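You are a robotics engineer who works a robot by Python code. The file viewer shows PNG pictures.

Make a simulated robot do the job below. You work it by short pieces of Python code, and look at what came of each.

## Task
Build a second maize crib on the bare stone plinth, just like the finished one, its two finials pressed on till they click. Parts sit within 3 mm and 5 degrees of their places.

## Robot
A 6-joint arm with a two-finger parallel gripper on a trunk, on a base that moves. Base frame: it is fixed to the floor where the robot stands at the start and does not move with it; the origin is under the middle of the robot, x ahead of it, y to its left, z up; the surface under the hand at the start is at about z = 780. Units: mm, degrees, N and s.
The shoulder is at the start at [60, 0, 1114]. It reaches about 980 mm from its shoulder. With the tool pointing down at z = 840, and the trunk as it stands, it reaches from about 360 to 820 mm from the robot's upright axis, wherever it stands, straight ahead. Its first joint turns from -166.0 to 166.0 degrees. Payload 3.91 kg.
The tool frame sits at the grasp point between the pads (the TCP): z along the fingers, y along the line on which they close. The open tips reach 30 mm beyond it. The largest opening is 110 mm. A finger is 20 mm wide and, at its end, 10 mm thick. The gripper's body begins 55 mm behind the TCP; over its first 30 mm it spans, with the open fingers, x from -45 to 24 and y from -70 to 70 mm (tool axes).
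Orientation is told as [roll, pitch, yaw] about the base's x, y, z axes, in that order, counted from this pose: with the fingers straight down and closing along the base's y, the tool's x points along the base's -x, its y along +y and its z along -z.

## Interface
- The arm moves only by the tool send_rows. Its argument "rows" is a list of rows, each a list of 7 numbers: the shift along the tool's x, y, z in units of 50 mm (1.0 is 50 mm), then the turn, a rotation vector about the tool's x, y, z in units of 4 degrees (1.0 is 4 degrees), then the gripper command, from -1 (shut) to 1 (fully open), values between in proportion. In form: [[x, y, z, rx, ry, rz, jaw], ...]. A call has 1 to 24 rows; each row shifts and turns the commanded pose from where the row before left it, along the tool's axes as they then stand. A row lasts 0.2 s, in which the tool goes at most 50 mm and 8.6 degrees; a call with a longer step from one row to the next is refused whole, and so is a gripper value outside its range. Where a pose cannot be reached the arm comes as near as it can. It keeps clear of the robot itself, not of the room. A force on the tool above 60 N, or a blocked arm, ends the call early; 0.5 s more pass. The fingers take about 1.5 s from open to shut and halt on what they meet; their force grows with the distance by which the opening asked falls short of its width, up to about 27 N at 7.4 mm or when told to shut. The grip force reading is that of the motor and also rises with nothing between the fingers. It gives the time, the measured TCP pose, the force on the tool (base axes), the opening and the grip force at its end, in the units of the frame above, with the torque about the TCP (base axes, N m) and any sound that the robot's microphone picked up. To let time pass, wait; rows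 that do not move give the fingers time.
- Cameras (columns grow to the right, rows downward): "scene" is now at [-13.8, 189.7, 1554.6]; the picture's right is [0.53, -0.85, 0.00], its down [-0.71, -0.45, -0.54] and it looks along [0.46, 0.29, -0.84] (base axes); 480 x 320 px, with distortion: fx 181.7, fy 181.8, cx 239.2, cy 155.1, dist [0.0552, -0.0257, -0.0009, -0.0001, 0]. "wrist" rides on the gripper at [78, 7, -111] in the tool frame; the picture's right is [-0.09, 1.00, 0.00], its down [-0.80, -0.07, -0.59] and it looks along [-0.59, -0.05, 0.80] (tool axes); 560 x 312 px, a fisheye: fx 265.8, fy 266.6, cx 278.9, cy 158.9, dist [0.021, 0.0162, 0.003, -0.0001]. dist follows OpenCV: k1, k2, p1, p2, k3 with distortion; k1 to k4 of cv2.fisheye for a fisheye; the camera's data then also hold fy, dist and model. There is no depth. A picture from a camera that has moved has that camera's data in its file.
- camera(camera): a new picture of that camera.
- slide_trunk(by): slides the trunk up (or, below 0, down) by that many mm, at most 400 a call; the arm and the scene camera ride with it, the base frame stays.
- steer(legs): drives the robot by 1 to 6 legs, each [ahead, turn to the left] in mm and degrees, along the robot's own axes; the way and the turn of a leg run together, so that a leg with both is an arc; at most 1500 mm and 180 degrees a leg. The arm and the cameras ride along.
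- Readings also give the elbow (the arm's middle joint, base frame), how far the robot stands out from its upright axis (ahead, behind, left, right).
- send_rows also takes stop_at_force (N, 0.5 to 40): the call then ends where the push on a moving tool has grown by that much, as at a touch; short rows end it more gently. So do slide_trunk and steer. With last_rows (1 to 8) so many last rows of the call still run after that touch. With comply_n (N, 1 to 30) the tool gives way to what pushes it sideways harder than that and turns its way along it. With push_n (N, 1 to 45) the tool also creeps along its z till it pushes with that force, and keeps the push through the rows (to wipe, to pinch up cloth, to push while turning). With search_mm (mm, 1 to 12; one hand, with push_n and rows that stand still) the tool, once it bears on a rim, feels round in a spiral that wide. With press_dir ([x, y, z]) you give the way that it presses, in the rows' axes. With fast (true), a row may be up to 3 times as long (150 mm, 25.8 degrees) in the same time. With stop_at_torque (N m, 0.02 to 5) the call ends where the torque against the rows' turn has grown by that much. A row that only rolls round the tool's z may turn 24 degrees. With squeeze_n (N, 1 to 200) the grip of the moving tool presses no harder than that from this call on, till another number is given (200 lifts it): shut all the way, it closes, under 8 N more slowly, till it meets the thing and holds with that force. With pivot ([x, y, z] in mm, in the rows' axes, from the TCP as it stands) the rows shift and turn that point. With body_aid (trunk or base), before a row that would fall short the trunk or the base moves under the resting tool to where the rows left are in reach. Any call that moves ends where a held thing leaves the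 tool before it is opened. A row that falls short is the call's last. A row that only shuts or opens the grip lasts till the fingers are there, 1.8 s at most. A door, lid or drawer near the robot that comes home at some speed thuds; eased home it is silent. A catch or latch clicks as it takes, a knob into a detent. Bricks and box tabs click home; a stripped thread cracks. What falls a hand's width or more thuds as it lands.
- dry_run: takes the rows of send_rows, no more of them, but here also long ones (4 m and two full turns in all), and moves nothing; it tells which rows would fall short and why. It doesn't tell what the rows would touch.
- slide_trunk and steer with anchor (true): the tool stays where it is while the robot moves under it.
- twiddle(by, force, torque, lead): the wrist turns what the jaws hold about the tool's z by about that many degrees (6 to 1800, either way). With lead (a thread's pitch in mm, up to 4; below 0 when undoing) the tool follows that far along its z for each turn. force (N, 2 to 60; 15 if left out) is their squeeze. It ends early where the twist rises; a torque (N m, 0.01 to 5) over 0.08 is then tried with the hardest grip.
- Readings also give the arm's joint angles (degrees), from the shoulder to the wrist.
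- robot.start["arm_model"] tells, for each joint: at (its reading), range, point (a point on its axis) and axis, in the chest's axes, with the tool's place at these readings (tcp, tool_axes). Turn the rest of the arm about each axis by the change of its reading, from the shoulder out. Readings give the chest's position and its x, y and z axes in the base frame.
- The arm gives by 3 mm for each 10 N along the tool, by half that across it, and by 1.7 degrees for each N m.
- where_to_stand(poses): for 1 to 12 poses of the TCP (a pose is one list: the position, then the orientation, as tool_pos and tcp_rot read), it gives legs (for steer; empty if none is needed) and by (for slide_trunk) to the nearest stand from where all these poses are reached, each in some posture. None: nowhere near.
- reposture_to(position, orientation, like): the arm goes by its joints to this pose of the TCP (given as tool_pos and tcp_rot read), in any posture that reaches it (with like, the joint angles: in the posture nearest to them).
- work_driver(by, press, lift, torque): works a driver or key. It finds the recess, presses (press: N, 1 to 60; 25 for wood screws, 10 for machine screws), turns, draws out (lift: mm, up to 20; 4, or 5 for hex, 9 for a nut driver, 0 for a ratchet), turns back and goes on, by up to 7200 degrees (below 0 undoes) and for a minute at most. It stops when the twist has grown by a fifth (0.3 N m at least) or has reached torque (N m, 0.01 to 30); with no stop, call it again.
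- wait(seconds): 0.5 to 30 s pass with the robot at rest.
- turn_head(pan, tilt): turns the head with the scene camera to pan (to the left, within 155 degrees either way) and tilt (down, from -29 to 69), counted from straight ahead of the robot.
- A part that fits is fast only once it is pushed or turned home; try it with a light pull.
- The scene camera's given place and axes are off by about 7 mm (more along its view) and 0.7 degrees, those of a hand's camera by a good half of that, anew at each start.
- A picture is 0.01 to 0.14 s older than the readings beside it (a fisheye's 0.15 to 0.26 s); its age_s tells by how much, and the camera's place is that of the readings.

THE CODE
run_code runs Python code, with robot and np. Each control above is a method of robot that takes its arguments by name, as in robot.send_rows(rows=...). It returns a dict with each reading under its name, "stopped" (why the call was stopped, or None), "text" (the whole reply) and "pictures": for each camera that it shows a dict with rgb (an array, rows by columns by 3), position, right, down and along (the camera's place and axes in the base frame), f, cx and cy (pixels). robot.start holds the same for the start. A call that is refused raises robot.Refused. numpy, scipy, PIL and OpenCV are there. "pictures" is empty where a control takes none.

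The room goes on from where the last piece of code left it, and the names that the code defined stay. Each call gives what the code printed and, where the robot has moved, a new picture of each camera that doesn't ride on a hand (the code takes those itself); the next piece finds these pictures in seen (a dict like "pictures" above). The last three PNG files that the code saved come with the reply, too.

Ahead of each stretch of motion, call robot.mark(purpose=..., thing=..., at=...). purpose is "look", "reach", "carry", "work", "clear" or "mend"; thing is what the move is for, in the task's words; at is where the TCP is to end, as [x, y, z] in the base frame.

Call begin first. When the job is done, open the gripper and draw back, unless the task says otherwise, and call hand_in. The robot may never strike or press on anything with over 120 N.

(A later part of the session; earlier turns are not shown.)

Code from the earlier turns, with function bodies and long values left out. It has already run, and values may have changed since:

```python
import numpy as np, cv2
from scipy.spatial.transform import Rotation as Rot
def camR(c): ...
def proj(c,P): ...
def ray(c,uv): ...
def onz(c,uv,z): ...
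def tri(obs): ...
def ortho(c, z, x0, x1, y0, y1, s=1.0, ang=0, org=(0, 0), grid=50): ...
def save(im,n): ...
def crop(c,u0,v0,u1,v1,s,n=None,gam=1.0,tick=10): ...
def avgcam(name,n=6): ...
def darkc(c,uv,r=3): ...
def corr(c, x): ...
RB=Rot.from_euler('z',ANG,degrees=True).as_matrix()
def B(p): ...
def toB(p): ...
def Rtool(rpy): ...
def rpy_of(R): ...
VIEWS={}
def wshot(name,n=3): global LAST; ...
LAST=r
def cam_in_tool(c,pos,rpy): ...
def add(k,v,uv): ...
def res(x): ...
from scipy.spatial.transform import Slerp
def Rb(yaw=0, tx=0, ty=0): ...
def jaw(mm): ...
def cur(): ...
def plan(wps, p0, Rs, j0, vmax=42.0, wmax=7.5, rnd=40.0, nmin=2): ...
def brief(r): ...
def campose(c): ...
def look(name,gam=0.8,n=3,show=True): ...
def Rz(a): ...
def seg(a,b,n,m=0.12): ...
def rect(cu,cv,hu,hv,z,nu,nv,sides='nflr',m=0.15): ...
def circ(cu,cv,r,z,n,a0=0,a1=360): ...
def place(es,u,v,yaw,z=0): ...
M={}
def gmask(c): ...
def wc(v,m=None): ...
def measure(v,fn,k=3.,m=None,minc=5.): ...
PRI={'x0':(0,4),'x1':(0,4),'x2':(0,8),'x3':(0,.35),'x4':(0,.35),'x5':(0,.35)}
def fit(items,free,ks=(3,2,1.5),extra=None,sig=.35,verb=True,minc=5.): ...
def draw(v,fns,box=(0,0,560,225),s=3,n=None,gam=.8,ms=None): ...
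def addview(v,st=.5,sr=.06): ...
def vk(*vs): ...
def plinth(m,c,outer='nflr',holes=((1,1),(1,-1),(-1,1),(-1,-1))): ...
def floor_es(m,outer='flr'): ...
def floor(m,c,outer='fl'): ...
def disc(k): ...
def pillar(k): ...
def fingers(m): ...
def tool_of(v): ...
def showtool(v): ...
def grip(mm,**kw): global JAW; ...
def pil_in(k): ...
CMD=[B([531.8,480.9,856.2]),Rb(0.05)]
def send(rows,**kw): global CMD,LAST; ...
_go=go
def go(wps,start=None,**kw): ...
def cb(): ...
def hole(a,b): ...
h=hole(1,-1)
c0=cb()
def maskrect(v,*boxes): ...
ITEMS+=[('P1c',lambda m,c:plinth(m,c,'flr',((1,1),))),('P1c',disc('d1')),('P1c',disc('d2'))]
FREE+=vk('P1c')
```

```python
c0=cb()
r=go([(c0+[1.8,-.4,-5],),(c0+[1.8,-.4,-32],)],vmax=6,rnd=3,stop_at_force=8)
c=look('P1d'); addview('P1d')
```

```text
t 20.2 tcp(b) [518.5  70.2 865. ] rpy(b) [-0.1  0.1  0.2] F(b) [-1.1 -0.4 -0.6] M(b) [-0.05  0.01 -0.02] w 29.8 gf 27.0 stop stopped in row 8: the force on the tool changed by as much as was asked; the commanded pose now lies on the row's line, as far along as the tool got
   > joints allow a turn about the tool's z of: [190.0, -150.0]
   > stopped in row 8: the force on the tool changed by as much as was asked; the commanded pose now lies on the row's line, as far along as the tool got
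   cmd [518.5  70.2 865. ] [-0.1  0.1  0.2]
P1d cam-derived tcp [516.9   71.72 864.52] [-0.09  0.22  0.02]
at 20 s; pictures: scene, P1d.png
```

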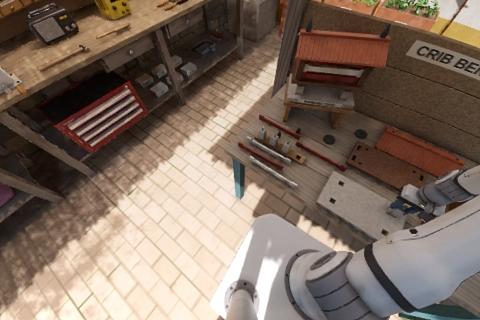

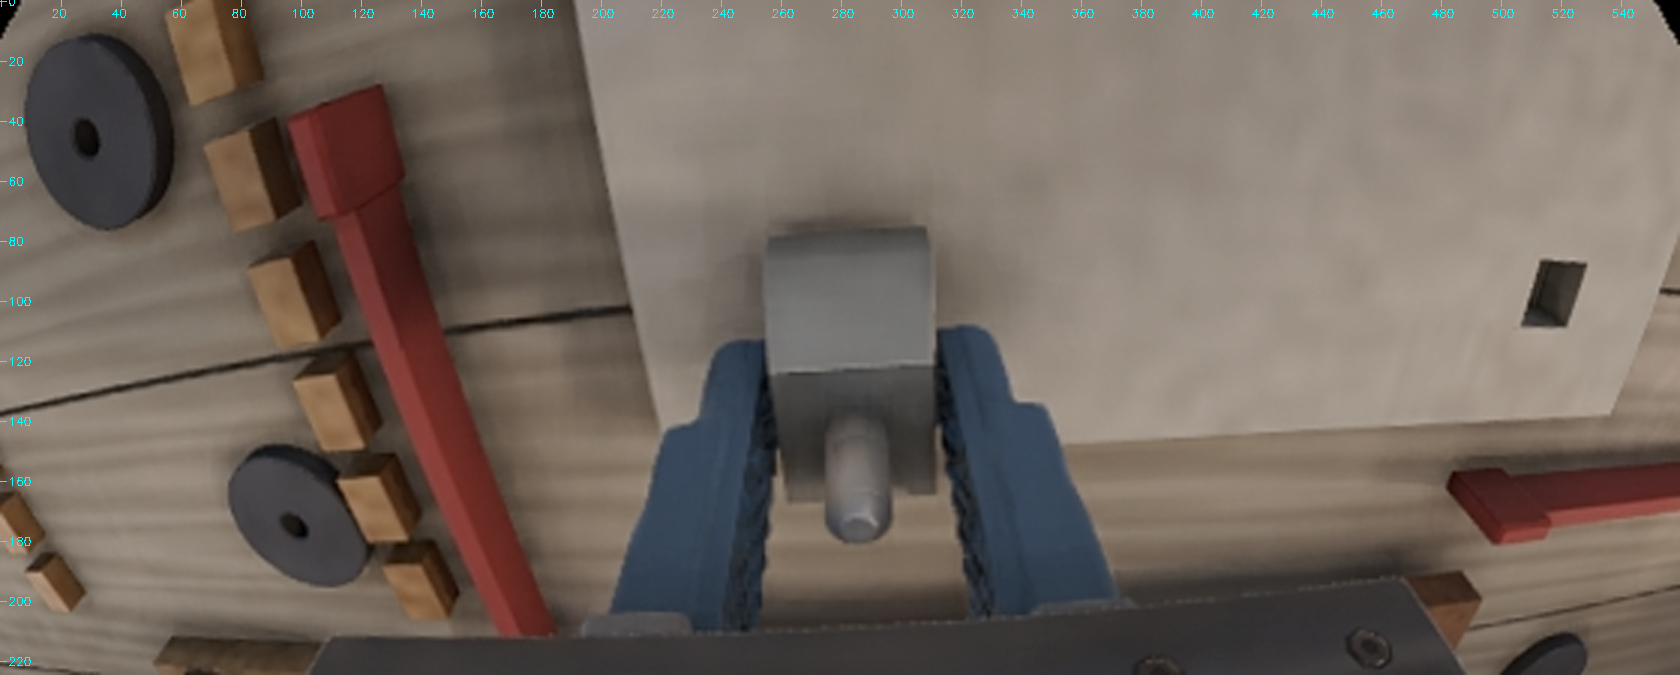

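```python
maskrect('P1d',(250,68,316,210))
it=[('P1d',lambda m,c:plinth(m,c,'flr',((1,1),))),('P1d',disc('d1')),('P1d',disc('d2'))]
fit(it,vk('P1d')); showtool('P1d')
print(r['text'])
a=crop(VIEWS['P1c'],230,55,340,130,7,None,.8); b=crop(VIEWS['P1d'],230,55,340,130,7,None,.8)
S=avgcam('scene',4)
save(np.hstack([a,b]),'c1.png'); crop(S,360,180,440,245,14,'c2.png',.8)
```

```text
{'P1d': (108, 0.06)}
P1d tool [517.64  71.39 864.78] [-0.13  0.19  0.06]
time_s: 20.2
tool_pos: [450.8, 265.6, 865.0]
tcp_rot: [-0.1, 0.1, 23.0]
force: [-0.9, -0.8, -0.6]
moment: [-0.05, -0.01, -0.02]
gripper_width: 29.8
grip_force: 27.0
joint angles: [27.9, 39.8, 0.0, 117.7, -0.3, 22.7, -22.6]
elbow: [275.4, 265.8, 1395.9]
joints allow a turn about the tool's z of: [190.0, -150.0]
trunk travel left (down, up): [-539.0, 71.0]
robot x, y, heading: [-68.1, 240.8, 28.0]
stands out: [526.0, 260.0, 275.0, 274.0]
chest position: [-64.5, 239.1, 1114.5]
chest axes: [[0.8841, 0.4673, -0.0002], [-0.4673, 0.8841, 0.0001], [0.0003, 0.0, 1.0]]
head pan, tilt: [32.3, 57.3]
stopped in row 8: the force on the tool changed by as much as was asked; the commanded pose now lies on the row's line, as far along as the tool got
at 20 s; pictures: c1.png, c2.png
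```

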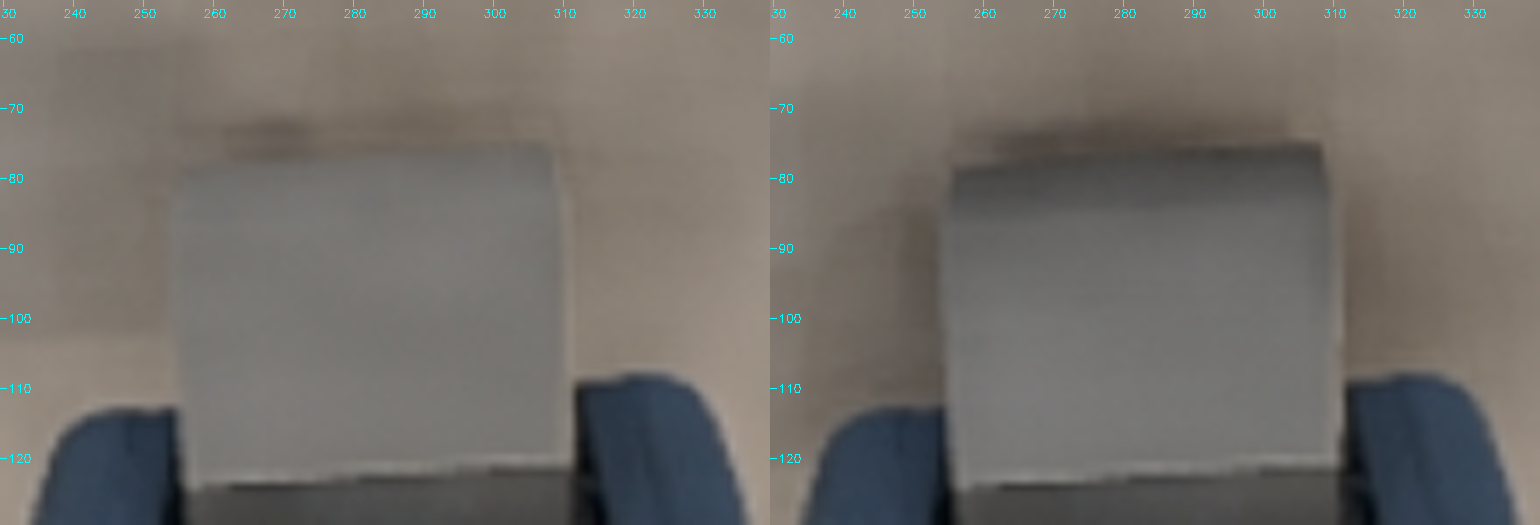

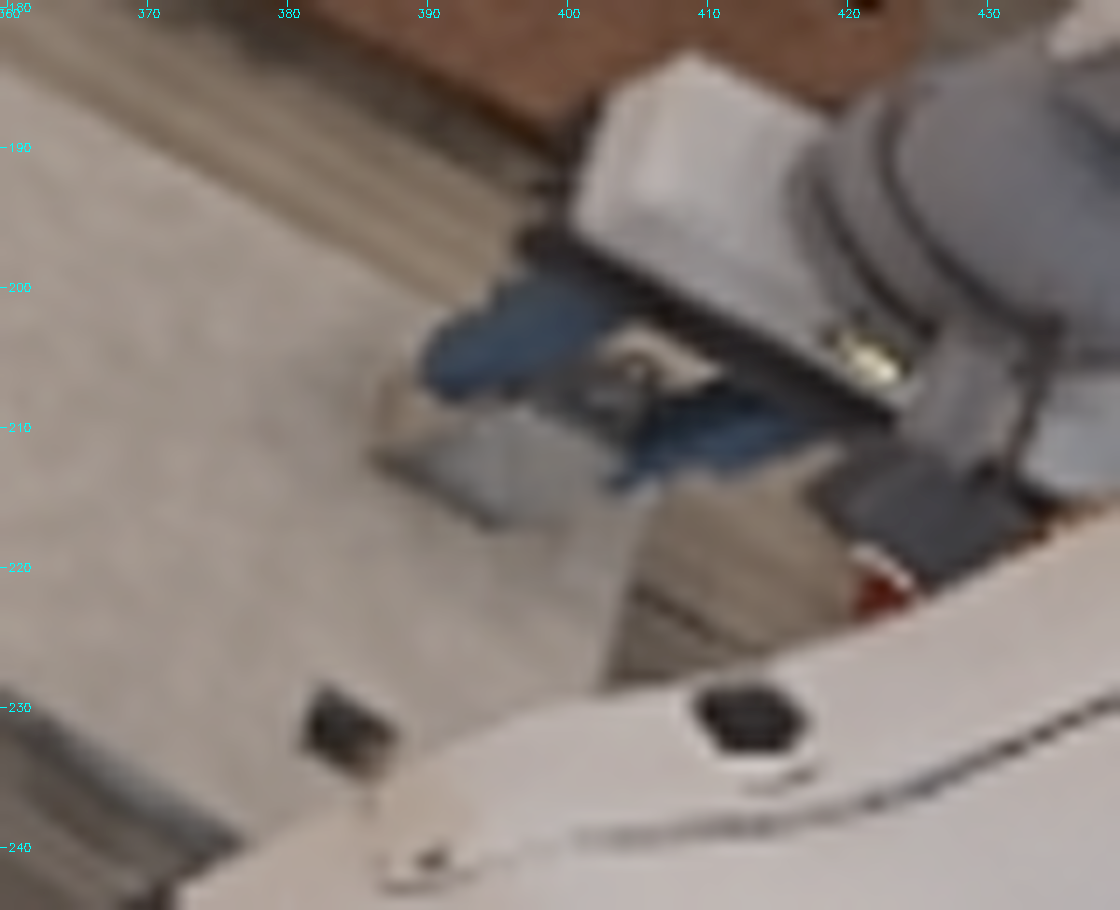

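```python
M.update(p_zk=805,p_b=17.1,p_zb=796.5)
def pillar(k):
    def fn(m,c):
        p=toB(c['position']); t,b,zt,zb,zk=m['p_t'],m['p_b'],m['p_zt'],m['p_zb'],m['p_zk']
        s=-1 if p[1]<m[k+'_v'] else 1
        es=rect(0,0,t,t,zt,5,5,'nlr')+[seg([t,-t,zt],[t,-t*.5,zt],2),seg([t,t,zt],[t,t*.5,zt],2)]+rect(0,0,b,b,zb,5,5,'n')
        es+=[seg([-t,q*t,zt],[-b,q*b,zk],6) for q in (1,-1)]+[seg([-b,-s*b,zk],[-b,-s*b,zb],2,.3)]
        if abs(p[1]-m[k+'_v'])>40: es+=[seg([t,s*t,zt],[b,s*b,zk],6),seg([-b,s*b,zb],[b,s*b,zb],5)]
        return place(es,m[k+'_u'],m[k+'_v'],m[k+'_a'],m.get(k+'_dz',0))
    return fn
pit=[(v,pillar(p)) for v in('W1','P1a') for p in('p1','p2','p3','p4')]+[('P1b',pillar('p2')),('P1b',pillar('p3'))]
fit(pit,'p_t p_b p_zt p_zb p_zk'.split()+[d+s for d in('p1','p2','p3','p4') for s in('_u','_v','_a')],ks=(2,1.5))
draw('P1b',[pillar('p2'),pillar('p3')],(340,55,550,190),7,'c1.png')
```

```text
p_t=13.03(0.03) p_b=16.92(0.07) p_zt=849.00(0.17) p_zb=796.01(0.38) p_zk=810.05(0.84) p1_u=530.58(0.10) p1_v=481.79(0.08) p1_a=0.16(0.34) p2_u=530.46(0.10) p2_v=551.74(0.10) p2_a=0.50(0.18) p3_u=530.40(0.09) p3_v=621.76(0.17) p3_a=0.27(0.19) p4_u=530.28(0.10) p4_v=691.76(0.25) p4_a=0.01(0.32)
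{'W1': (178, 0.13), 'P1a': (167, 0.14), 'P1b': (87, 0.12)}
at 20 s; pictures: c1.png
```

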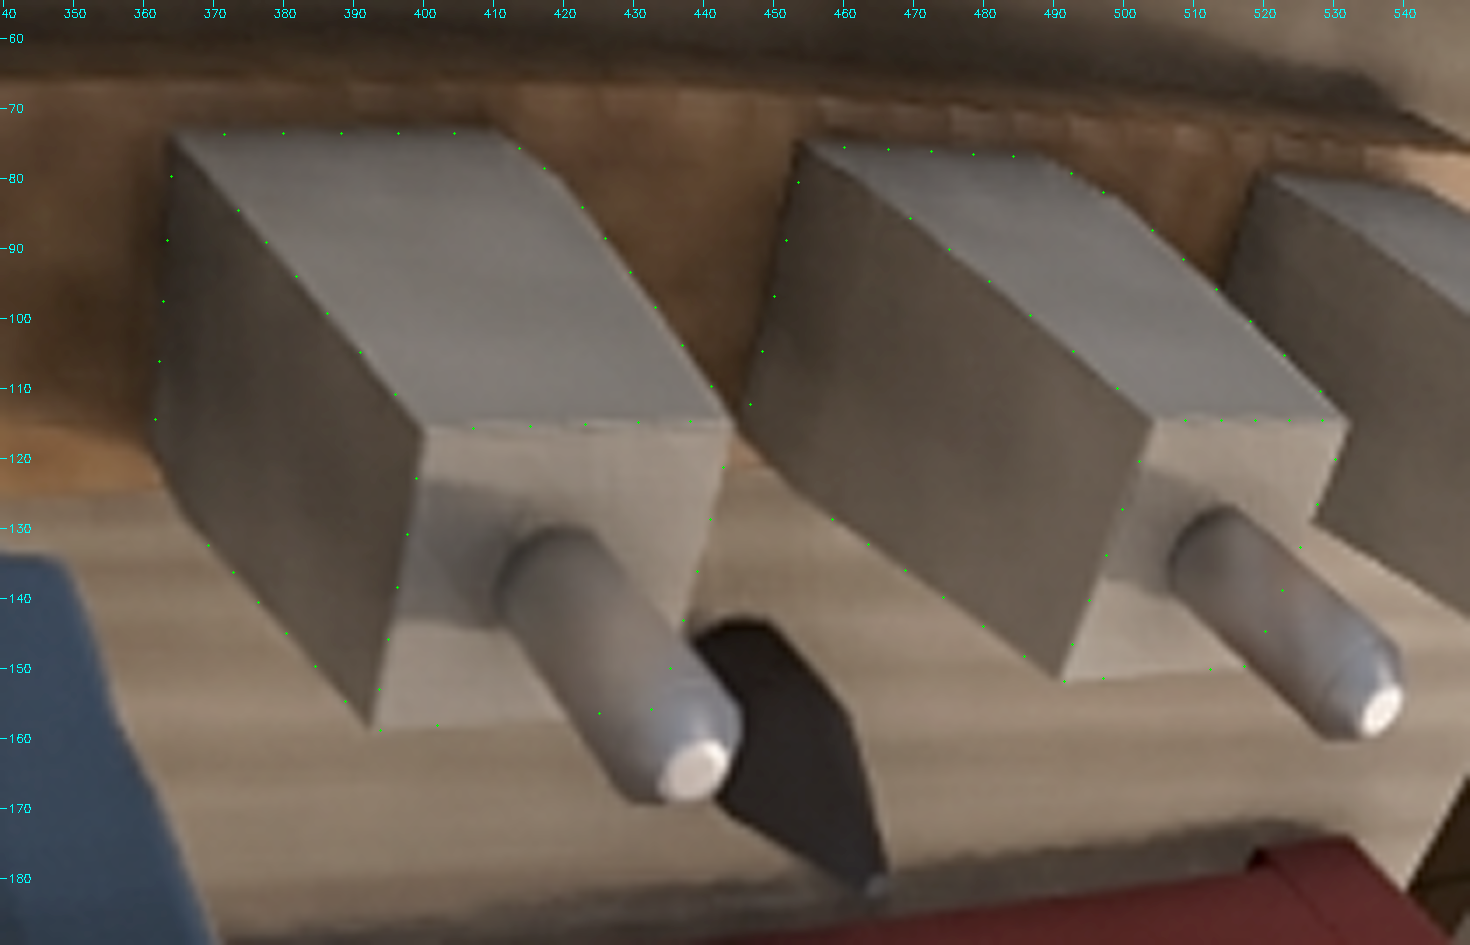

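```python
def pil_in(k):
    def fn(m,c):
        t,b,zt,zb,zk=m['p_t'],m['p_b'],m['p_zt'],m['p_zb'],m['p_zk']
        es=rect(0,0,t,t,zt,5,7,'n')+[seg([t,-t*.85,zt],[t,-t*.55,zt],2),seg([t,t*.85,zt],[t,t*.55,zt],2)]+rect(0,0,b,b,zb,5,7,'n')
        es+=[seg([-(t+b)/2,q*(t+b)/2,(zt+zk)/2],[-b,q*b,zk],6) for q in (1,-1)]
        return place(es,m[k+'_u'],m[k+'_v'],m[k+'_a'])
    return fn
robot.mark(purpose='clear',thing='first pillar',at=list(B([517.5,71,930])))
grip(46)
def fetch_pillar(k):
    c0=cb(); t=np.array([M[k+'_u'],M[k+'_v'],857.])
    robot.mark(purpose='reach',thing='next pillar',at=list(B(t)))
    d=(t-c0)*[1,1,0]; d/=np.linalg.norm(d)
    go([(c0*[1,1,0]+[0,0,950],Rb(0)),(t*[1,1,0]+[0,0,950],Rb(0)),(t,Rb(0),45)],rnd=35,tail=1)
    grip(0)
fetch_pillar('p2')
c=look('P2b'); addview('P2b')
fit([('P2b',pillar('p3')),('P2b',pillar('p4')),('P2b',lambda m,c:plinth(m,c,'fl',()))],vk('P2b'))
for s in('_u','_v','_a'): M['h'+s]=M['p2'+s]
fit([('P2b',pil_in('h'))],['h_u','h_v','h_a']); showtool('P2b')
```

```text
t 20.9 tcp(b) [518.6  70.2 864.8] rpy(b) [-0.1  0.1  0.2] F(b) [-0.5  0.2 -0.3] M(b) [-0.01 -0.05  0.  ] w 46.0 gf 0.1 stop None
   > mean force: [0.11, -0.4, -0.37]
   > joints allow a turn about the tool's z of: [190.0, -150.0]
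   cmd [518.5  70.2 865. ] [-0.1  0.1  0.2]
t 24.9 tcp(b) [532.5 553.1 856.3] rpy(b) [ 0.1 -0.2 -0.4] F(b) [ 0.7 -0.2 -0.3] M(b) [ 0.01 -0.02  0.  ] w 46.0 gf 0.1 stop None
   > joints allow a turn about the tool's z of: [130.0, -200.0]
   cmd [530.5 551.7 857. ] [ 0.  0. -0.]
t 25.7 tcp(b) [532.5 553.1 856.8] rpy(b) [ 0.2 -0.2 -0.4] F(b) [ 0.1 -0.6  0.2] M(b) [-0.   -0.01  0.01] w 30.2 gf 27.1 stop None
   > mean force: [-0.36, -0.21, 0.15]
   > joints allow a turn about the tool's z of: [130.0, -200.0]
   cmd [530.5 551.7 857. ] [ 0.  0. -0.]
P2b cam-derived tcp [531.17 552.77 857.  ] [ 0.13 -0.23 -0.46]

{'P2b': (100, 0.22)}
h_u=530.85(0.08) h_v=552.44(0.20) h_a=-0.60(0.69)
{'P2b': (27, 0.36)}
P2b tool [530.81 552.31 857.29] [ 0.14 -0.23 -0.41]
at 26 s; pictures: scene, P2b.png
```

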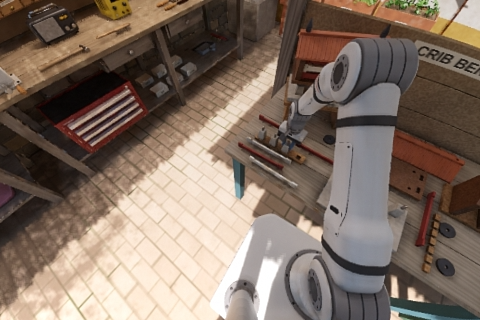

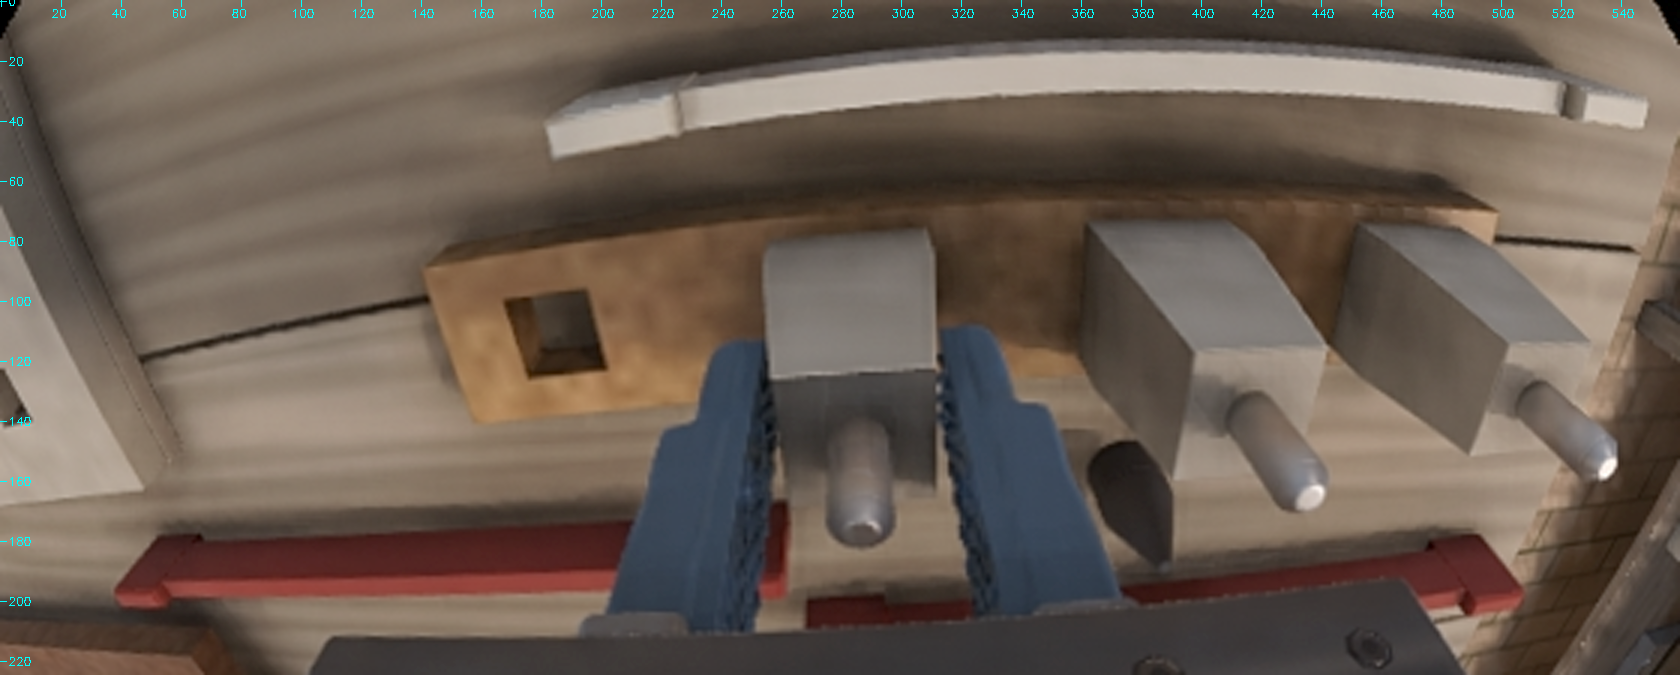

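```python
CMD=[B([531.7,552.0,857.]),RB@Rtool([0.1,-0.1,-0.15])]
import re
def send(rows,**kw):
    global LAST,CMD
    for i in range(0,len(rows),24):
        r=robot.send_rows(rows=rows[i:i+24],**kw); LAST=r
        p,R=CMD; Ps=[p]; Rs=[R]
        for w in rows[i:i+24]:
            p=p+R@np.array(w[:3])*50; R=R@Rot.from_rotvec(np.radians(np.array(w[3:6])*4)).as_matrix(); Ps.append(p); Rs.append(R)
        if 'push_n' in kw or 'comply_n' in kw or 'pivot' in kw and r['stopped']: CMD=list(cur())
        elif r['stopped']:
            q=cur()[0]; best=None
            for j in range(len(Ps)-1):
                d=Ps[j+1]-Ps[j]; t=np.clip((q-Ps[j])@d/max(d@d,1e-9),0,1); e=np.linalg.norm(Ps[j]+t*d-q)
                if best is None or e<best[0]: best=(e,Ps[j]+t*d,Slerp([0,1],Rot.from_matrix([Rs[j],Rs[j+1]]))([t]).as_matrix()[0])
            CMD=[best[1],best[2]] if best[0]<5 else list(cur())
        else: CMD=[p,R]
        if r['stopped']: break
    brief(r); print('   cmd',toB(CMD[0]).round(1),rpy_of(RB.T@CMD[1]).round(2)); return r
def carry_pillar(h,name):
    robot.mark(purpose='carry',thing=name,at=list(B([h[0],h[1],864])))
    c0=cb()
    go([(c0+[0,0,26],),(c0+[0,-15,62],Rb(0)),([h[0]+.5,h[1]+25,918],),([h[0]+.5,h[1],890],)],rnd=30,tail=1)
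h=hole(-1,-1); print(h)
OFF=np.array([M['h_u'],M['h_v'],0])-toB(tool_of('P2b')[0])*[1,1,0]
carry_pillar(h,'second pillar')
c=look('P2c'); addview('P2c'); maskrect('P2c',(250,68,316,210))
fit([('P2c',lambda m,c:plinth(m,c,'nflr',((1,1),(-1,1)))),('P2c',disc('d1')),('P2c',disc('d2'))],vk('P2c')); showtool('P2c')
print('error',h-toB(tool_of('P2c')[0])-OFF)
```

```text
[420.16766017  70.91136509   0.        ]
t 29.3 tcp(b) [419.2  68.8 889.8] rpy(b) [0.  0.1 0.1] F(b) [-0.3 -0.3 -2.6] M(b) [-0.04 -0.02  0.  ] w 29.8 gf 26.9 stop None
   > joints allow a turn about the tool's z of: [200.0, -140.0]
   cmd [420.7  70.9 890. ] [-0.  0. -0.]
P2c cam-derived tcp [418.26  68.69 889.23] [-0.06  0.05  0.11]

{'P2c': (109, 0.1)}
P2c tool [418.07  71.97 891.3 ] [ 0.08 -0.    0.16]
error [   2.05652945   -1.18700358 -891.29631895]
at 29 s; pictures: scene, P2c.png
```

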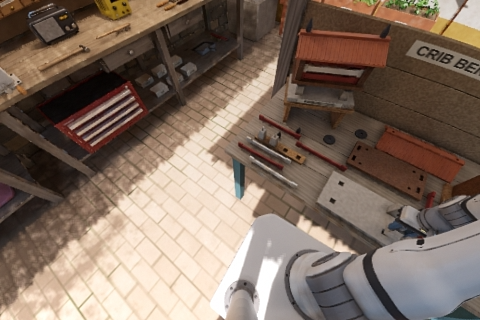

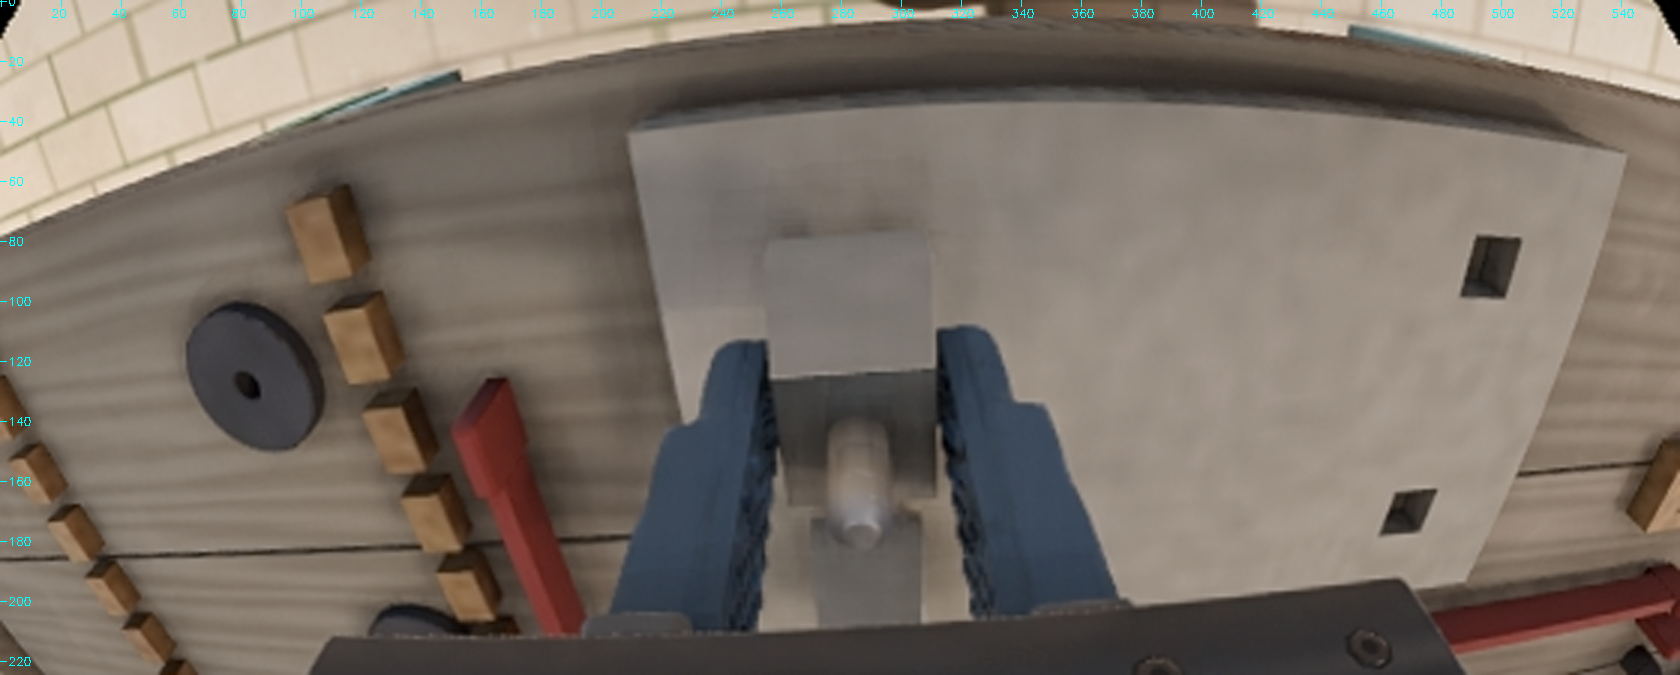

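```python
fP=lambda m,c:plinth(m,c,'nflr',((1,1),(-1,1)))
ms=fit([('P2c',fP),('P2c',disc('d2'))],vk('P2c'),ks=(2,1.5)); showtool('P2c'); print([round(M[k],2) for k in vk('P2c')])
draw('P2c',[fP,disc('d2')],(50,20,300,160),6,'c1.png'); draw('P2c',[fP],(400,20,560,200),6,'c2.png')
print(LAST['text'])
```

```text
{'P2c': (109, 0.1)}
P2c tool [418.07  71.97 891.3 ] [ 0.08 -0.    0.16]
[np.float64(2.92), np.float64(0.77), np.float64(-1.93), np.float64(-0.04), np.float64(0.15), np.float64(0.04)]
time_s: 29.3
tool_pos: [359.8, 225.9, 889.8]
tcp_rot: [0.0, 0.1, 22.9]
force: [-0.2, -0.4, -2.6]
moment: [-0.03, -0.03, 0.0]
gripper_width: 29.8
grip_force: 26.9
joint angles: [34.1, 30.5, 0.0, 133.5, -0.2, 16.0, -29.0]
elbow: [221.6, 240.1, 1440.4]
joints allow a turn about the tool's z of: [200.0, -140.0]
trunk travel left (down, up): [-539.0, 71.0]
robot x, y, heading: [-68.1, 240.8, 28.0]
stands out: [427.0, 260.0, 275.0, 268.0]
chest position: [-64.5, 239.0, 1114.6]
chest axes: [[0.884, 0.4675, -0.0002], [-0.4675, 0.884, 0.0002], [0.0003, -0.0001, 1.0]]
head pan, tilt: [32.3, 57.3]
at 29 s; pictures: c1.png, c2.png
```

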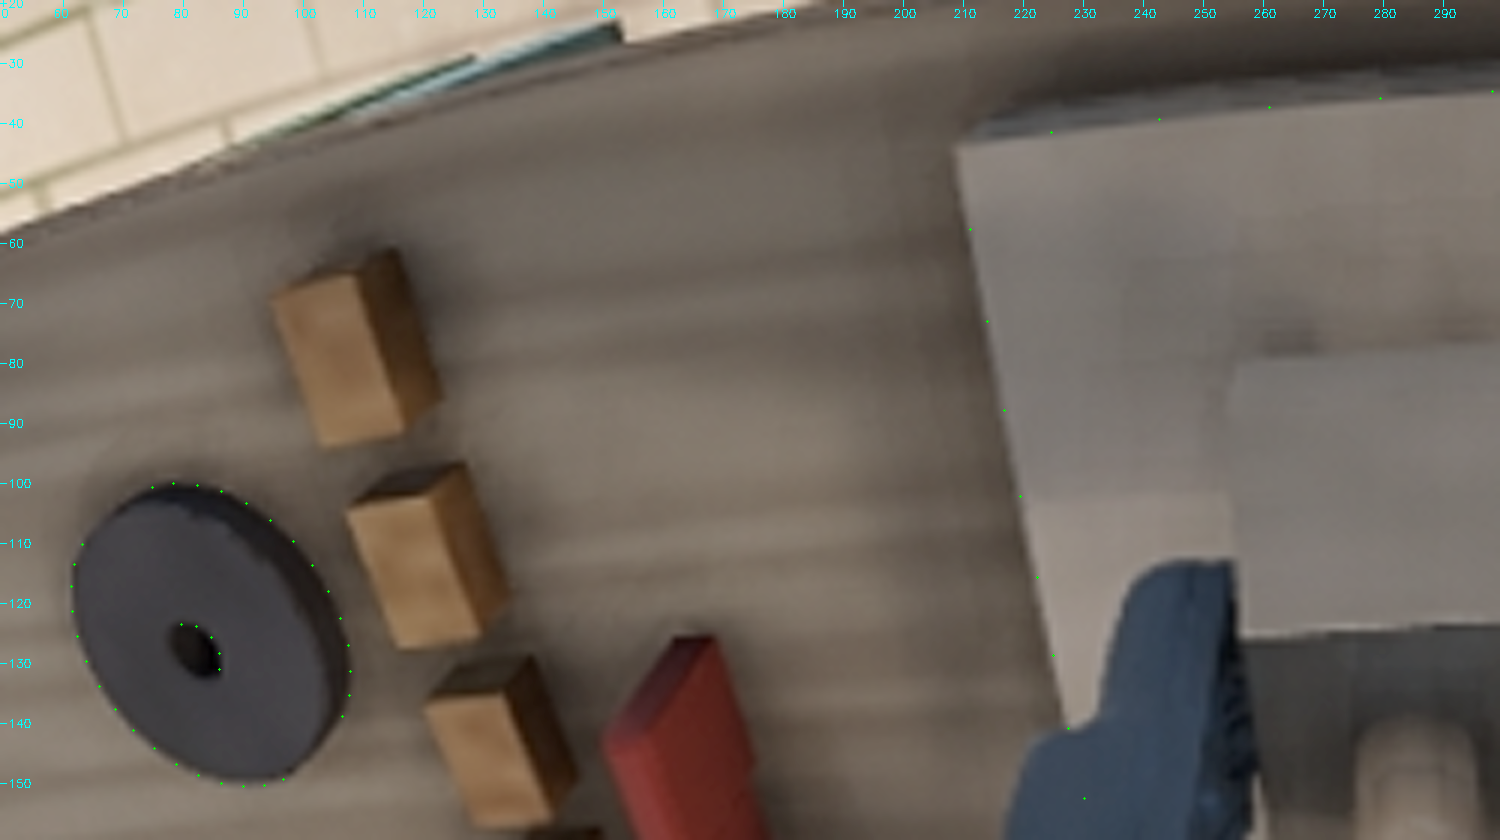

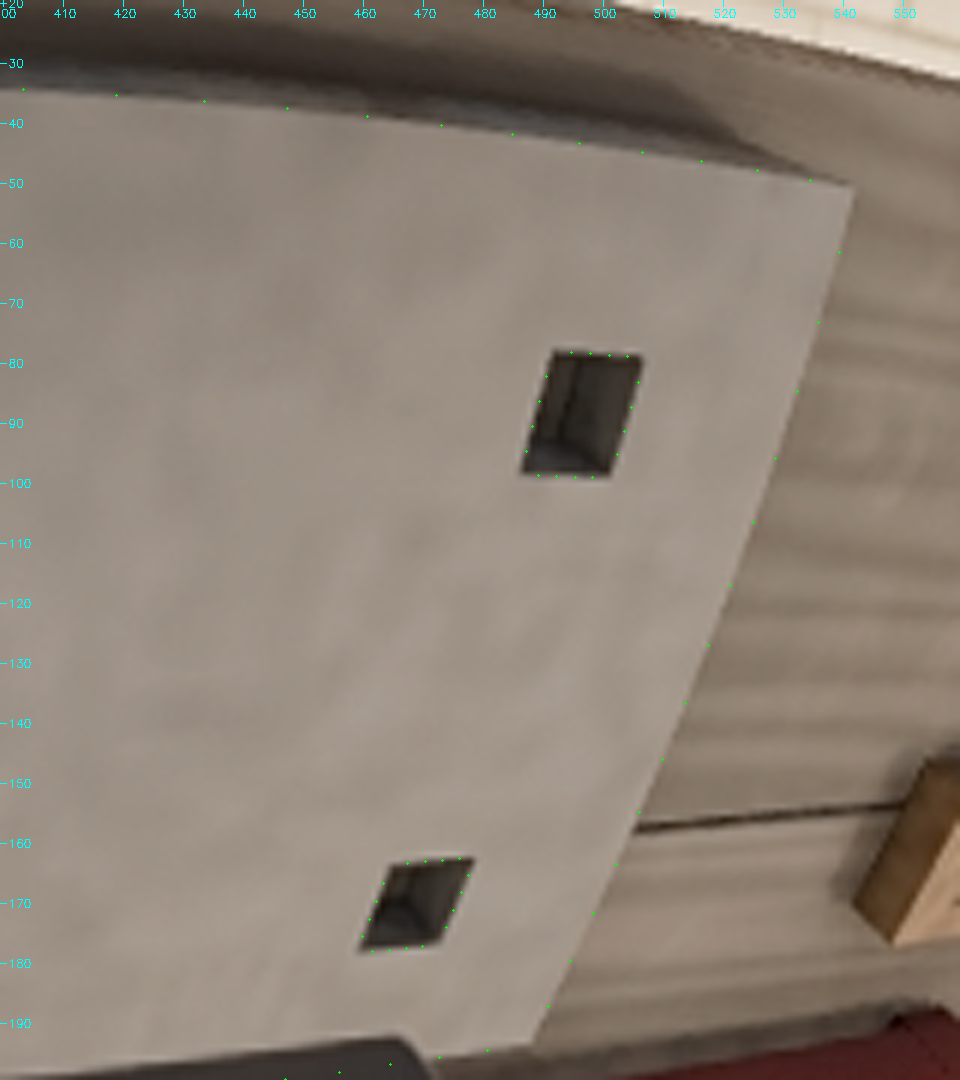

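```python
r=robot.wait(seconds=0.5); LAST=r; brief(r)
c=look('P2d',show=False); addview('P2d'); maskrect('P2d',(250,68,316,210)); print(c['age_s'],VIEWS['P2c']['age_s'])
fit([('P2d',fP),('P2d',disc('d2'))],vk('P2d'),ks=(4,2,1.5)); showtool('P2d')
print(np.abs(VIEWS['P2c']['rgb'].astype(int)-c['rgb']).mean())
```

```text
t 29.8 tcp(b) [419.2  69.4 890.1] rpy(b) [0.  0.1 0.1] F(b) [-0.8  1.2 -1.3] M(b) [-0.02  0.01 -0.02] w 29.8 gf 27.4 stop None
   > mean force: [-0.47, -0.09, -1.96]
P2d cam-derived tcp [418.27  69.2  889.43] [-0.08  0.05  0.11]
0.245 0.237

{'P2d': (110, 0.09)}
P2d tool [418.67  69.16 889.3 ] [-0.13  0.01  0.12]
9.22582036019536
at 30 s; pictures: scene
```

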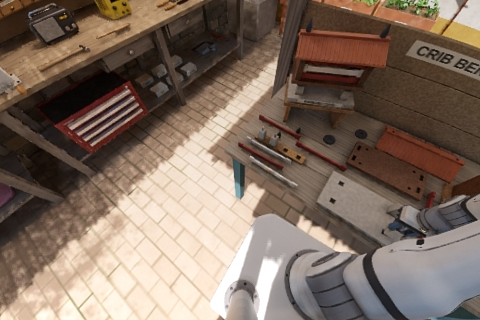

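```python
_look=look
def look(name,wait=True,**kw):
    global LAST
    if wait: LAST=robot.wait(seconds=0.5); print('mean force',toB(LAST['force']).round(2),'M',toB(LAST['moment']).round(3))
    c=_look(name,**kw); addview(name,.6,.06); return c
for v in('P1a','P1c'):
    for i in range(3): PRI[v+'.%d'%i]=(0,1.5)
def seat_pillar(h,v):
    p=toB(tool_of(v)[0]); e=(h-p-OFF)*[1,1,0]; print('error',e.round(2))
    c0=cb()
    r=go([(c0+e+[0,0,-6],),(c0+e+[0,0,861-p[2]],)],vmax=6,rnd=3,stop_at_force=7)
    return toB(r['tool_pos'])[2]
z=seat_pillar(h,'P2d')
```

```text
error [ 1.45  1.62 -0.  ]
t 31.4 tcp(b) [421.   73.6 876. ] rpy(b) [-0.2 -0.1  0.2] F(b) [ 0.1 -2.2 -2.4] M(b) [-0.08  0.01 -0.02] w 29.8 gf 27.2 stop stopped in row 5: the force on the tool changed by as much as was asked; the commanded pose now lies on the row's line, as far along as the tool got
   > joints allow a turn about the tool's z of: [200.0, -140.0]
   > stopped in row 5: the force on the tool changed by as much as was asked; the commanded pose now lies on the row's line, as far along as the tool got
   cmd [422.1  72.5 876. ] [-0.  0.  0.]
at 31 s; pictures: scene
```

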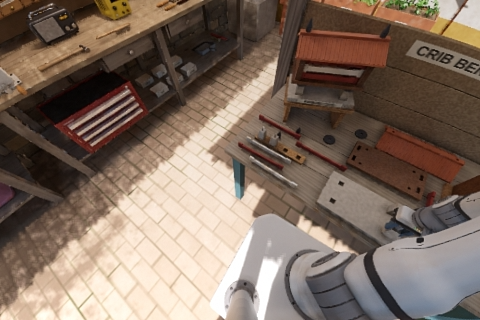

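```python
c=look('P2e'); maskrect('P2e',(250,68,316,210))
fit([('P2e',fP),('P2e',disc('d2'))],vk('P2e'),ks=(3,1.5)); showtool('P2e')
print(h-toB(tool_of('P2e')[0])-OFF)
```

```text
mean force [ 1.18 -2.34  0.7 ] M [-0.153 -0.055  0.   ]
P2e cam-derived tcp [422.06  72.09 876.23] [-0.36 -0.13  0.03]

{'P2e': (107, 0.09)}
P2e tool [420.96  72.54 876.25] [-0.34 -0.12  0.07]
[-8.31685064e-01 -1.76374993e+00 -8.76249297e+02]
at 32 s; pictures: scene, P2e.png
```

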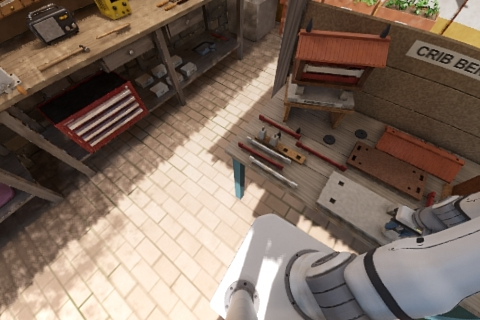

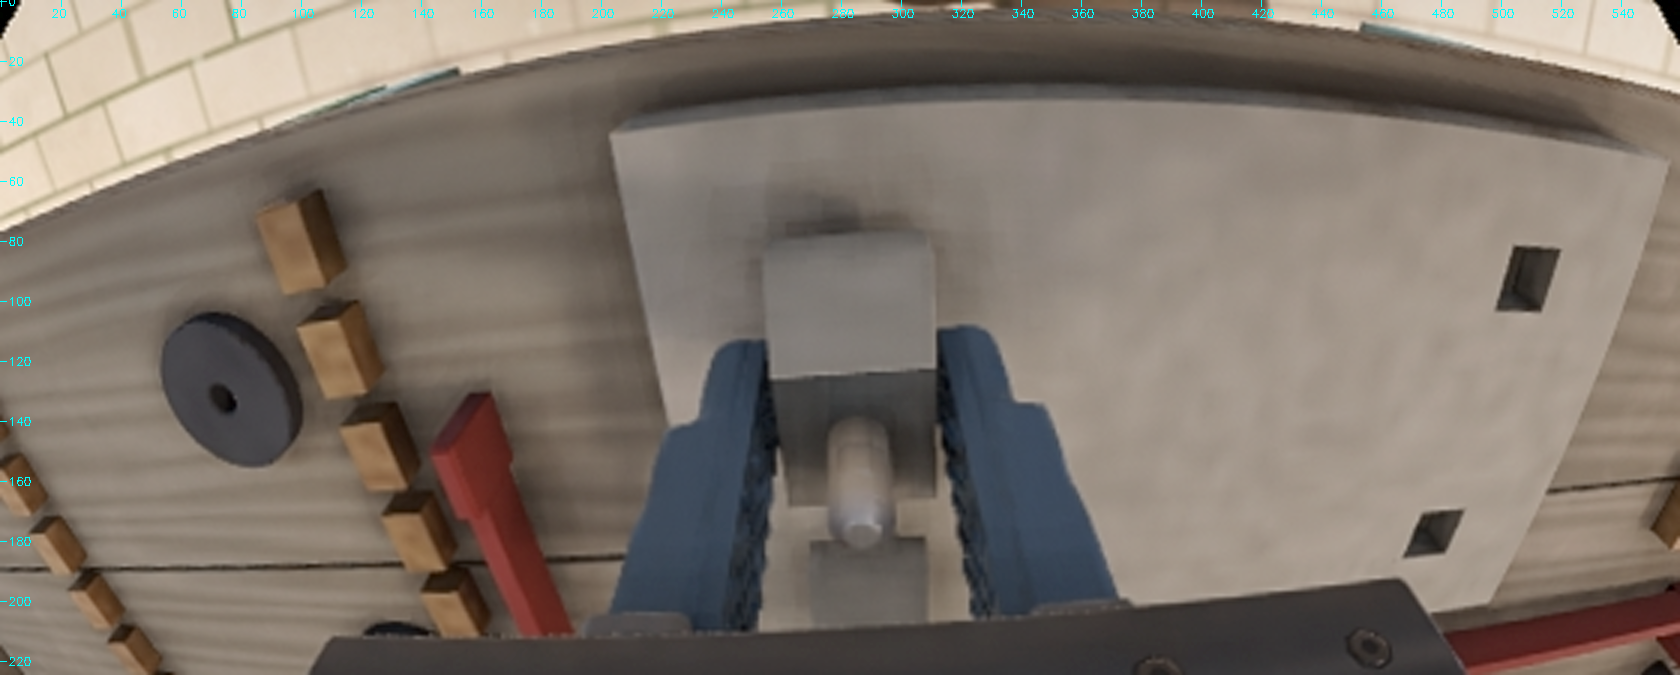

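```python
r=go([([421.4,70.8,875.5],),([421.4,70.8,861],)],vmax=4,rnd=1,stop_at_force=8)
```

```text
t 33.8 tcp(b) [420.2  71.2 864.5] rpy(b) [-0.2 -0.2 -0. ] F(b) [-0.1 -0.9 -2.4] M(b) [-0.08  0.01 -0.01] w 29.8 gf 26.5 stop stopped in row 6: the force on the tool changed by as much as was asked; the commanded pose now lies on the row's line, as far along as the tool got
   > joints allow a turn about the tool's z of: [200.0, -140.0]
   > stopped in row 6: the force on the tool changed by as much as was asked; the commanded pose now lies on the row's line, as far along as the tool got
   cmd [421.4  70.8 864.5] [-0.  0.  0.]
at 34 s; pictures: scene
```

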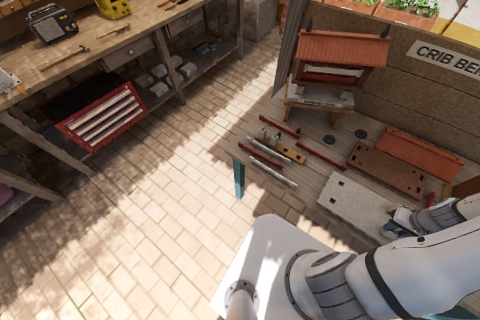

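```python
robot.mark(purpose='clear',thing='second pillar',at=list(B([421,71,930])))
grip(46)
def fetch_pillar(k):
    c0=cb(); t=np.array([M[k+'_u']+.9,M[k+'_v']-.3,857.])
    robot.mark(purpose='reach',thing='next pillar',at=list(B(t)))
    go([(c0*[1,1,0]+[0,0,950],Rb(0)),(t*[1,1,0]+[0,0,950],Rb(0)),(t,Rb(0),45)],rnd=35,tail=1)
    grip(0)
fetch_pillar('p3')
c=look('P3b',wait=False)
fit([('P3b',pillar('p4'))],vk('P3b'))
for s in('_u','_v','_a'): M['h'+s]=M['p3'+s]
fit([('P3b',pil_in('h'))],['h_u','h_v','h_a']); showtool('P3b')
OFF=np.array([M['h_u'],M['h_v'],0])-toB(tool_of('P3b')[0])*[1,1,0]; print(OFF)
def carry_pillar(h,name):
    robot.mark(purpose='carry',thing=name,at=list(B([h[0],h[1],864])))
    c0=cb(); t=h-OFF+[1,-.2,0]
    go([(c0+[0,0,26],),(c0+[0,-15,70],Rb(0)),([t[0],t[1],930],),([t[0],t[1],886],)],rnd=25,vmax=36)
h=hole(1,1)
if abs(OFF).max()<2 and 28<LAST['gripper_width']<32:
    carry_pillar(h,'third pillar')
    c=look('P3c'); maskrect('P3c',(250,68,316,210))
    fit([('P3c',lambda m,c:plinth(m,c,'fl',()))],vk('P3c')); showtool('P3c'); print('error',h-toB(tool_of('P3c')[0])-OFF)
```

```text
t 34.5 tcp(b) [419.1  70.7 865.1] rpy(b) [0.2 0.1 0.1] F(b) [ 0.2 -0.1  0.8] M(b) [ 0.01 -0.01  0.  ] w 45.9 gf 0.1 stop None
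   > mean force: [0.47, -0.49, -0.27]
   > joints allow a turn about the tool's z of: [200.0, -140.0]
   cmd [421.4  70.8 864.5] [-0.  0.  0.]
t 39.1 tcp(b) [531.3 622.2 858.5] rpy(b) [0.2 0.1 0.1] F(b) [ 0.  -0.7 -0.1] M(b) [-0.01 -0.03  0.01] w 45.9 gf 0.1 stop None
   > joints allow a turn about the tool's z of: [130.0, -210.0]
   cmd [531.3 621.5 857. ] [ 0.  0. -0.]
t 40.0 tcp(b) [533.1 622.9 859.9] rpy(b) [0.2 0.1 0.1] F(b) [-1.4 -0.8  1.8] M(b) [0.04 0.03 0.05] w 29.3 gf 26.6 stop None
   > mean force: [-0.06, -0.24, 0.57]
   > joints allow a turn about the tool's z of: [130.0, -210.0]
   cmd [531.3 621.5 857. ] [ 0.  0. -0.]
P3b cam-derived tcp [530.91 622.2  859.6 ] [0.17 0.2  0.11]

{'P3b': (39, 0.32)}
h_u=530.43(0.08) h_v=622.16(0.18) h_a=0.25(0.62)
{'P3b': (29, 0.35)}
P3b tool [531.96 622.05 860.69] [0.19 0.16 0.08]
[-1.52899966  0.10946833  0.        ]
t 43.4 tcp(b) [519.5 269.9 887.5] rpy(b) [0.2 0.1 0.1] F(b) [-0.7 -0.3 -1.4] M(b) [-0.02  0.01  0.  ] w 29.3 gf 26.3 stop None
   > joints allow a turn about the tool's z of: [170.0, -170.0]
   cmd [518.4 270.3 886. ] [0. 0. 0.]
mean force [ 0.27  0.65 -1.2 ] M [-0.046 -0.057  0.   ]
P3c cam-derived tcp [518.06 270.36 888.44] [0.11 0.18 0.08]

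{'P3c': (22, 0.09)}
P3c tool [517.92 269.62 888.19] [0.09 0.19 0.07]
error [-5.53149133e-01  9.08717557e-01 -8.88187306e+02]
at 44 s; pictures: scene, P3b.png, P3c.png
```

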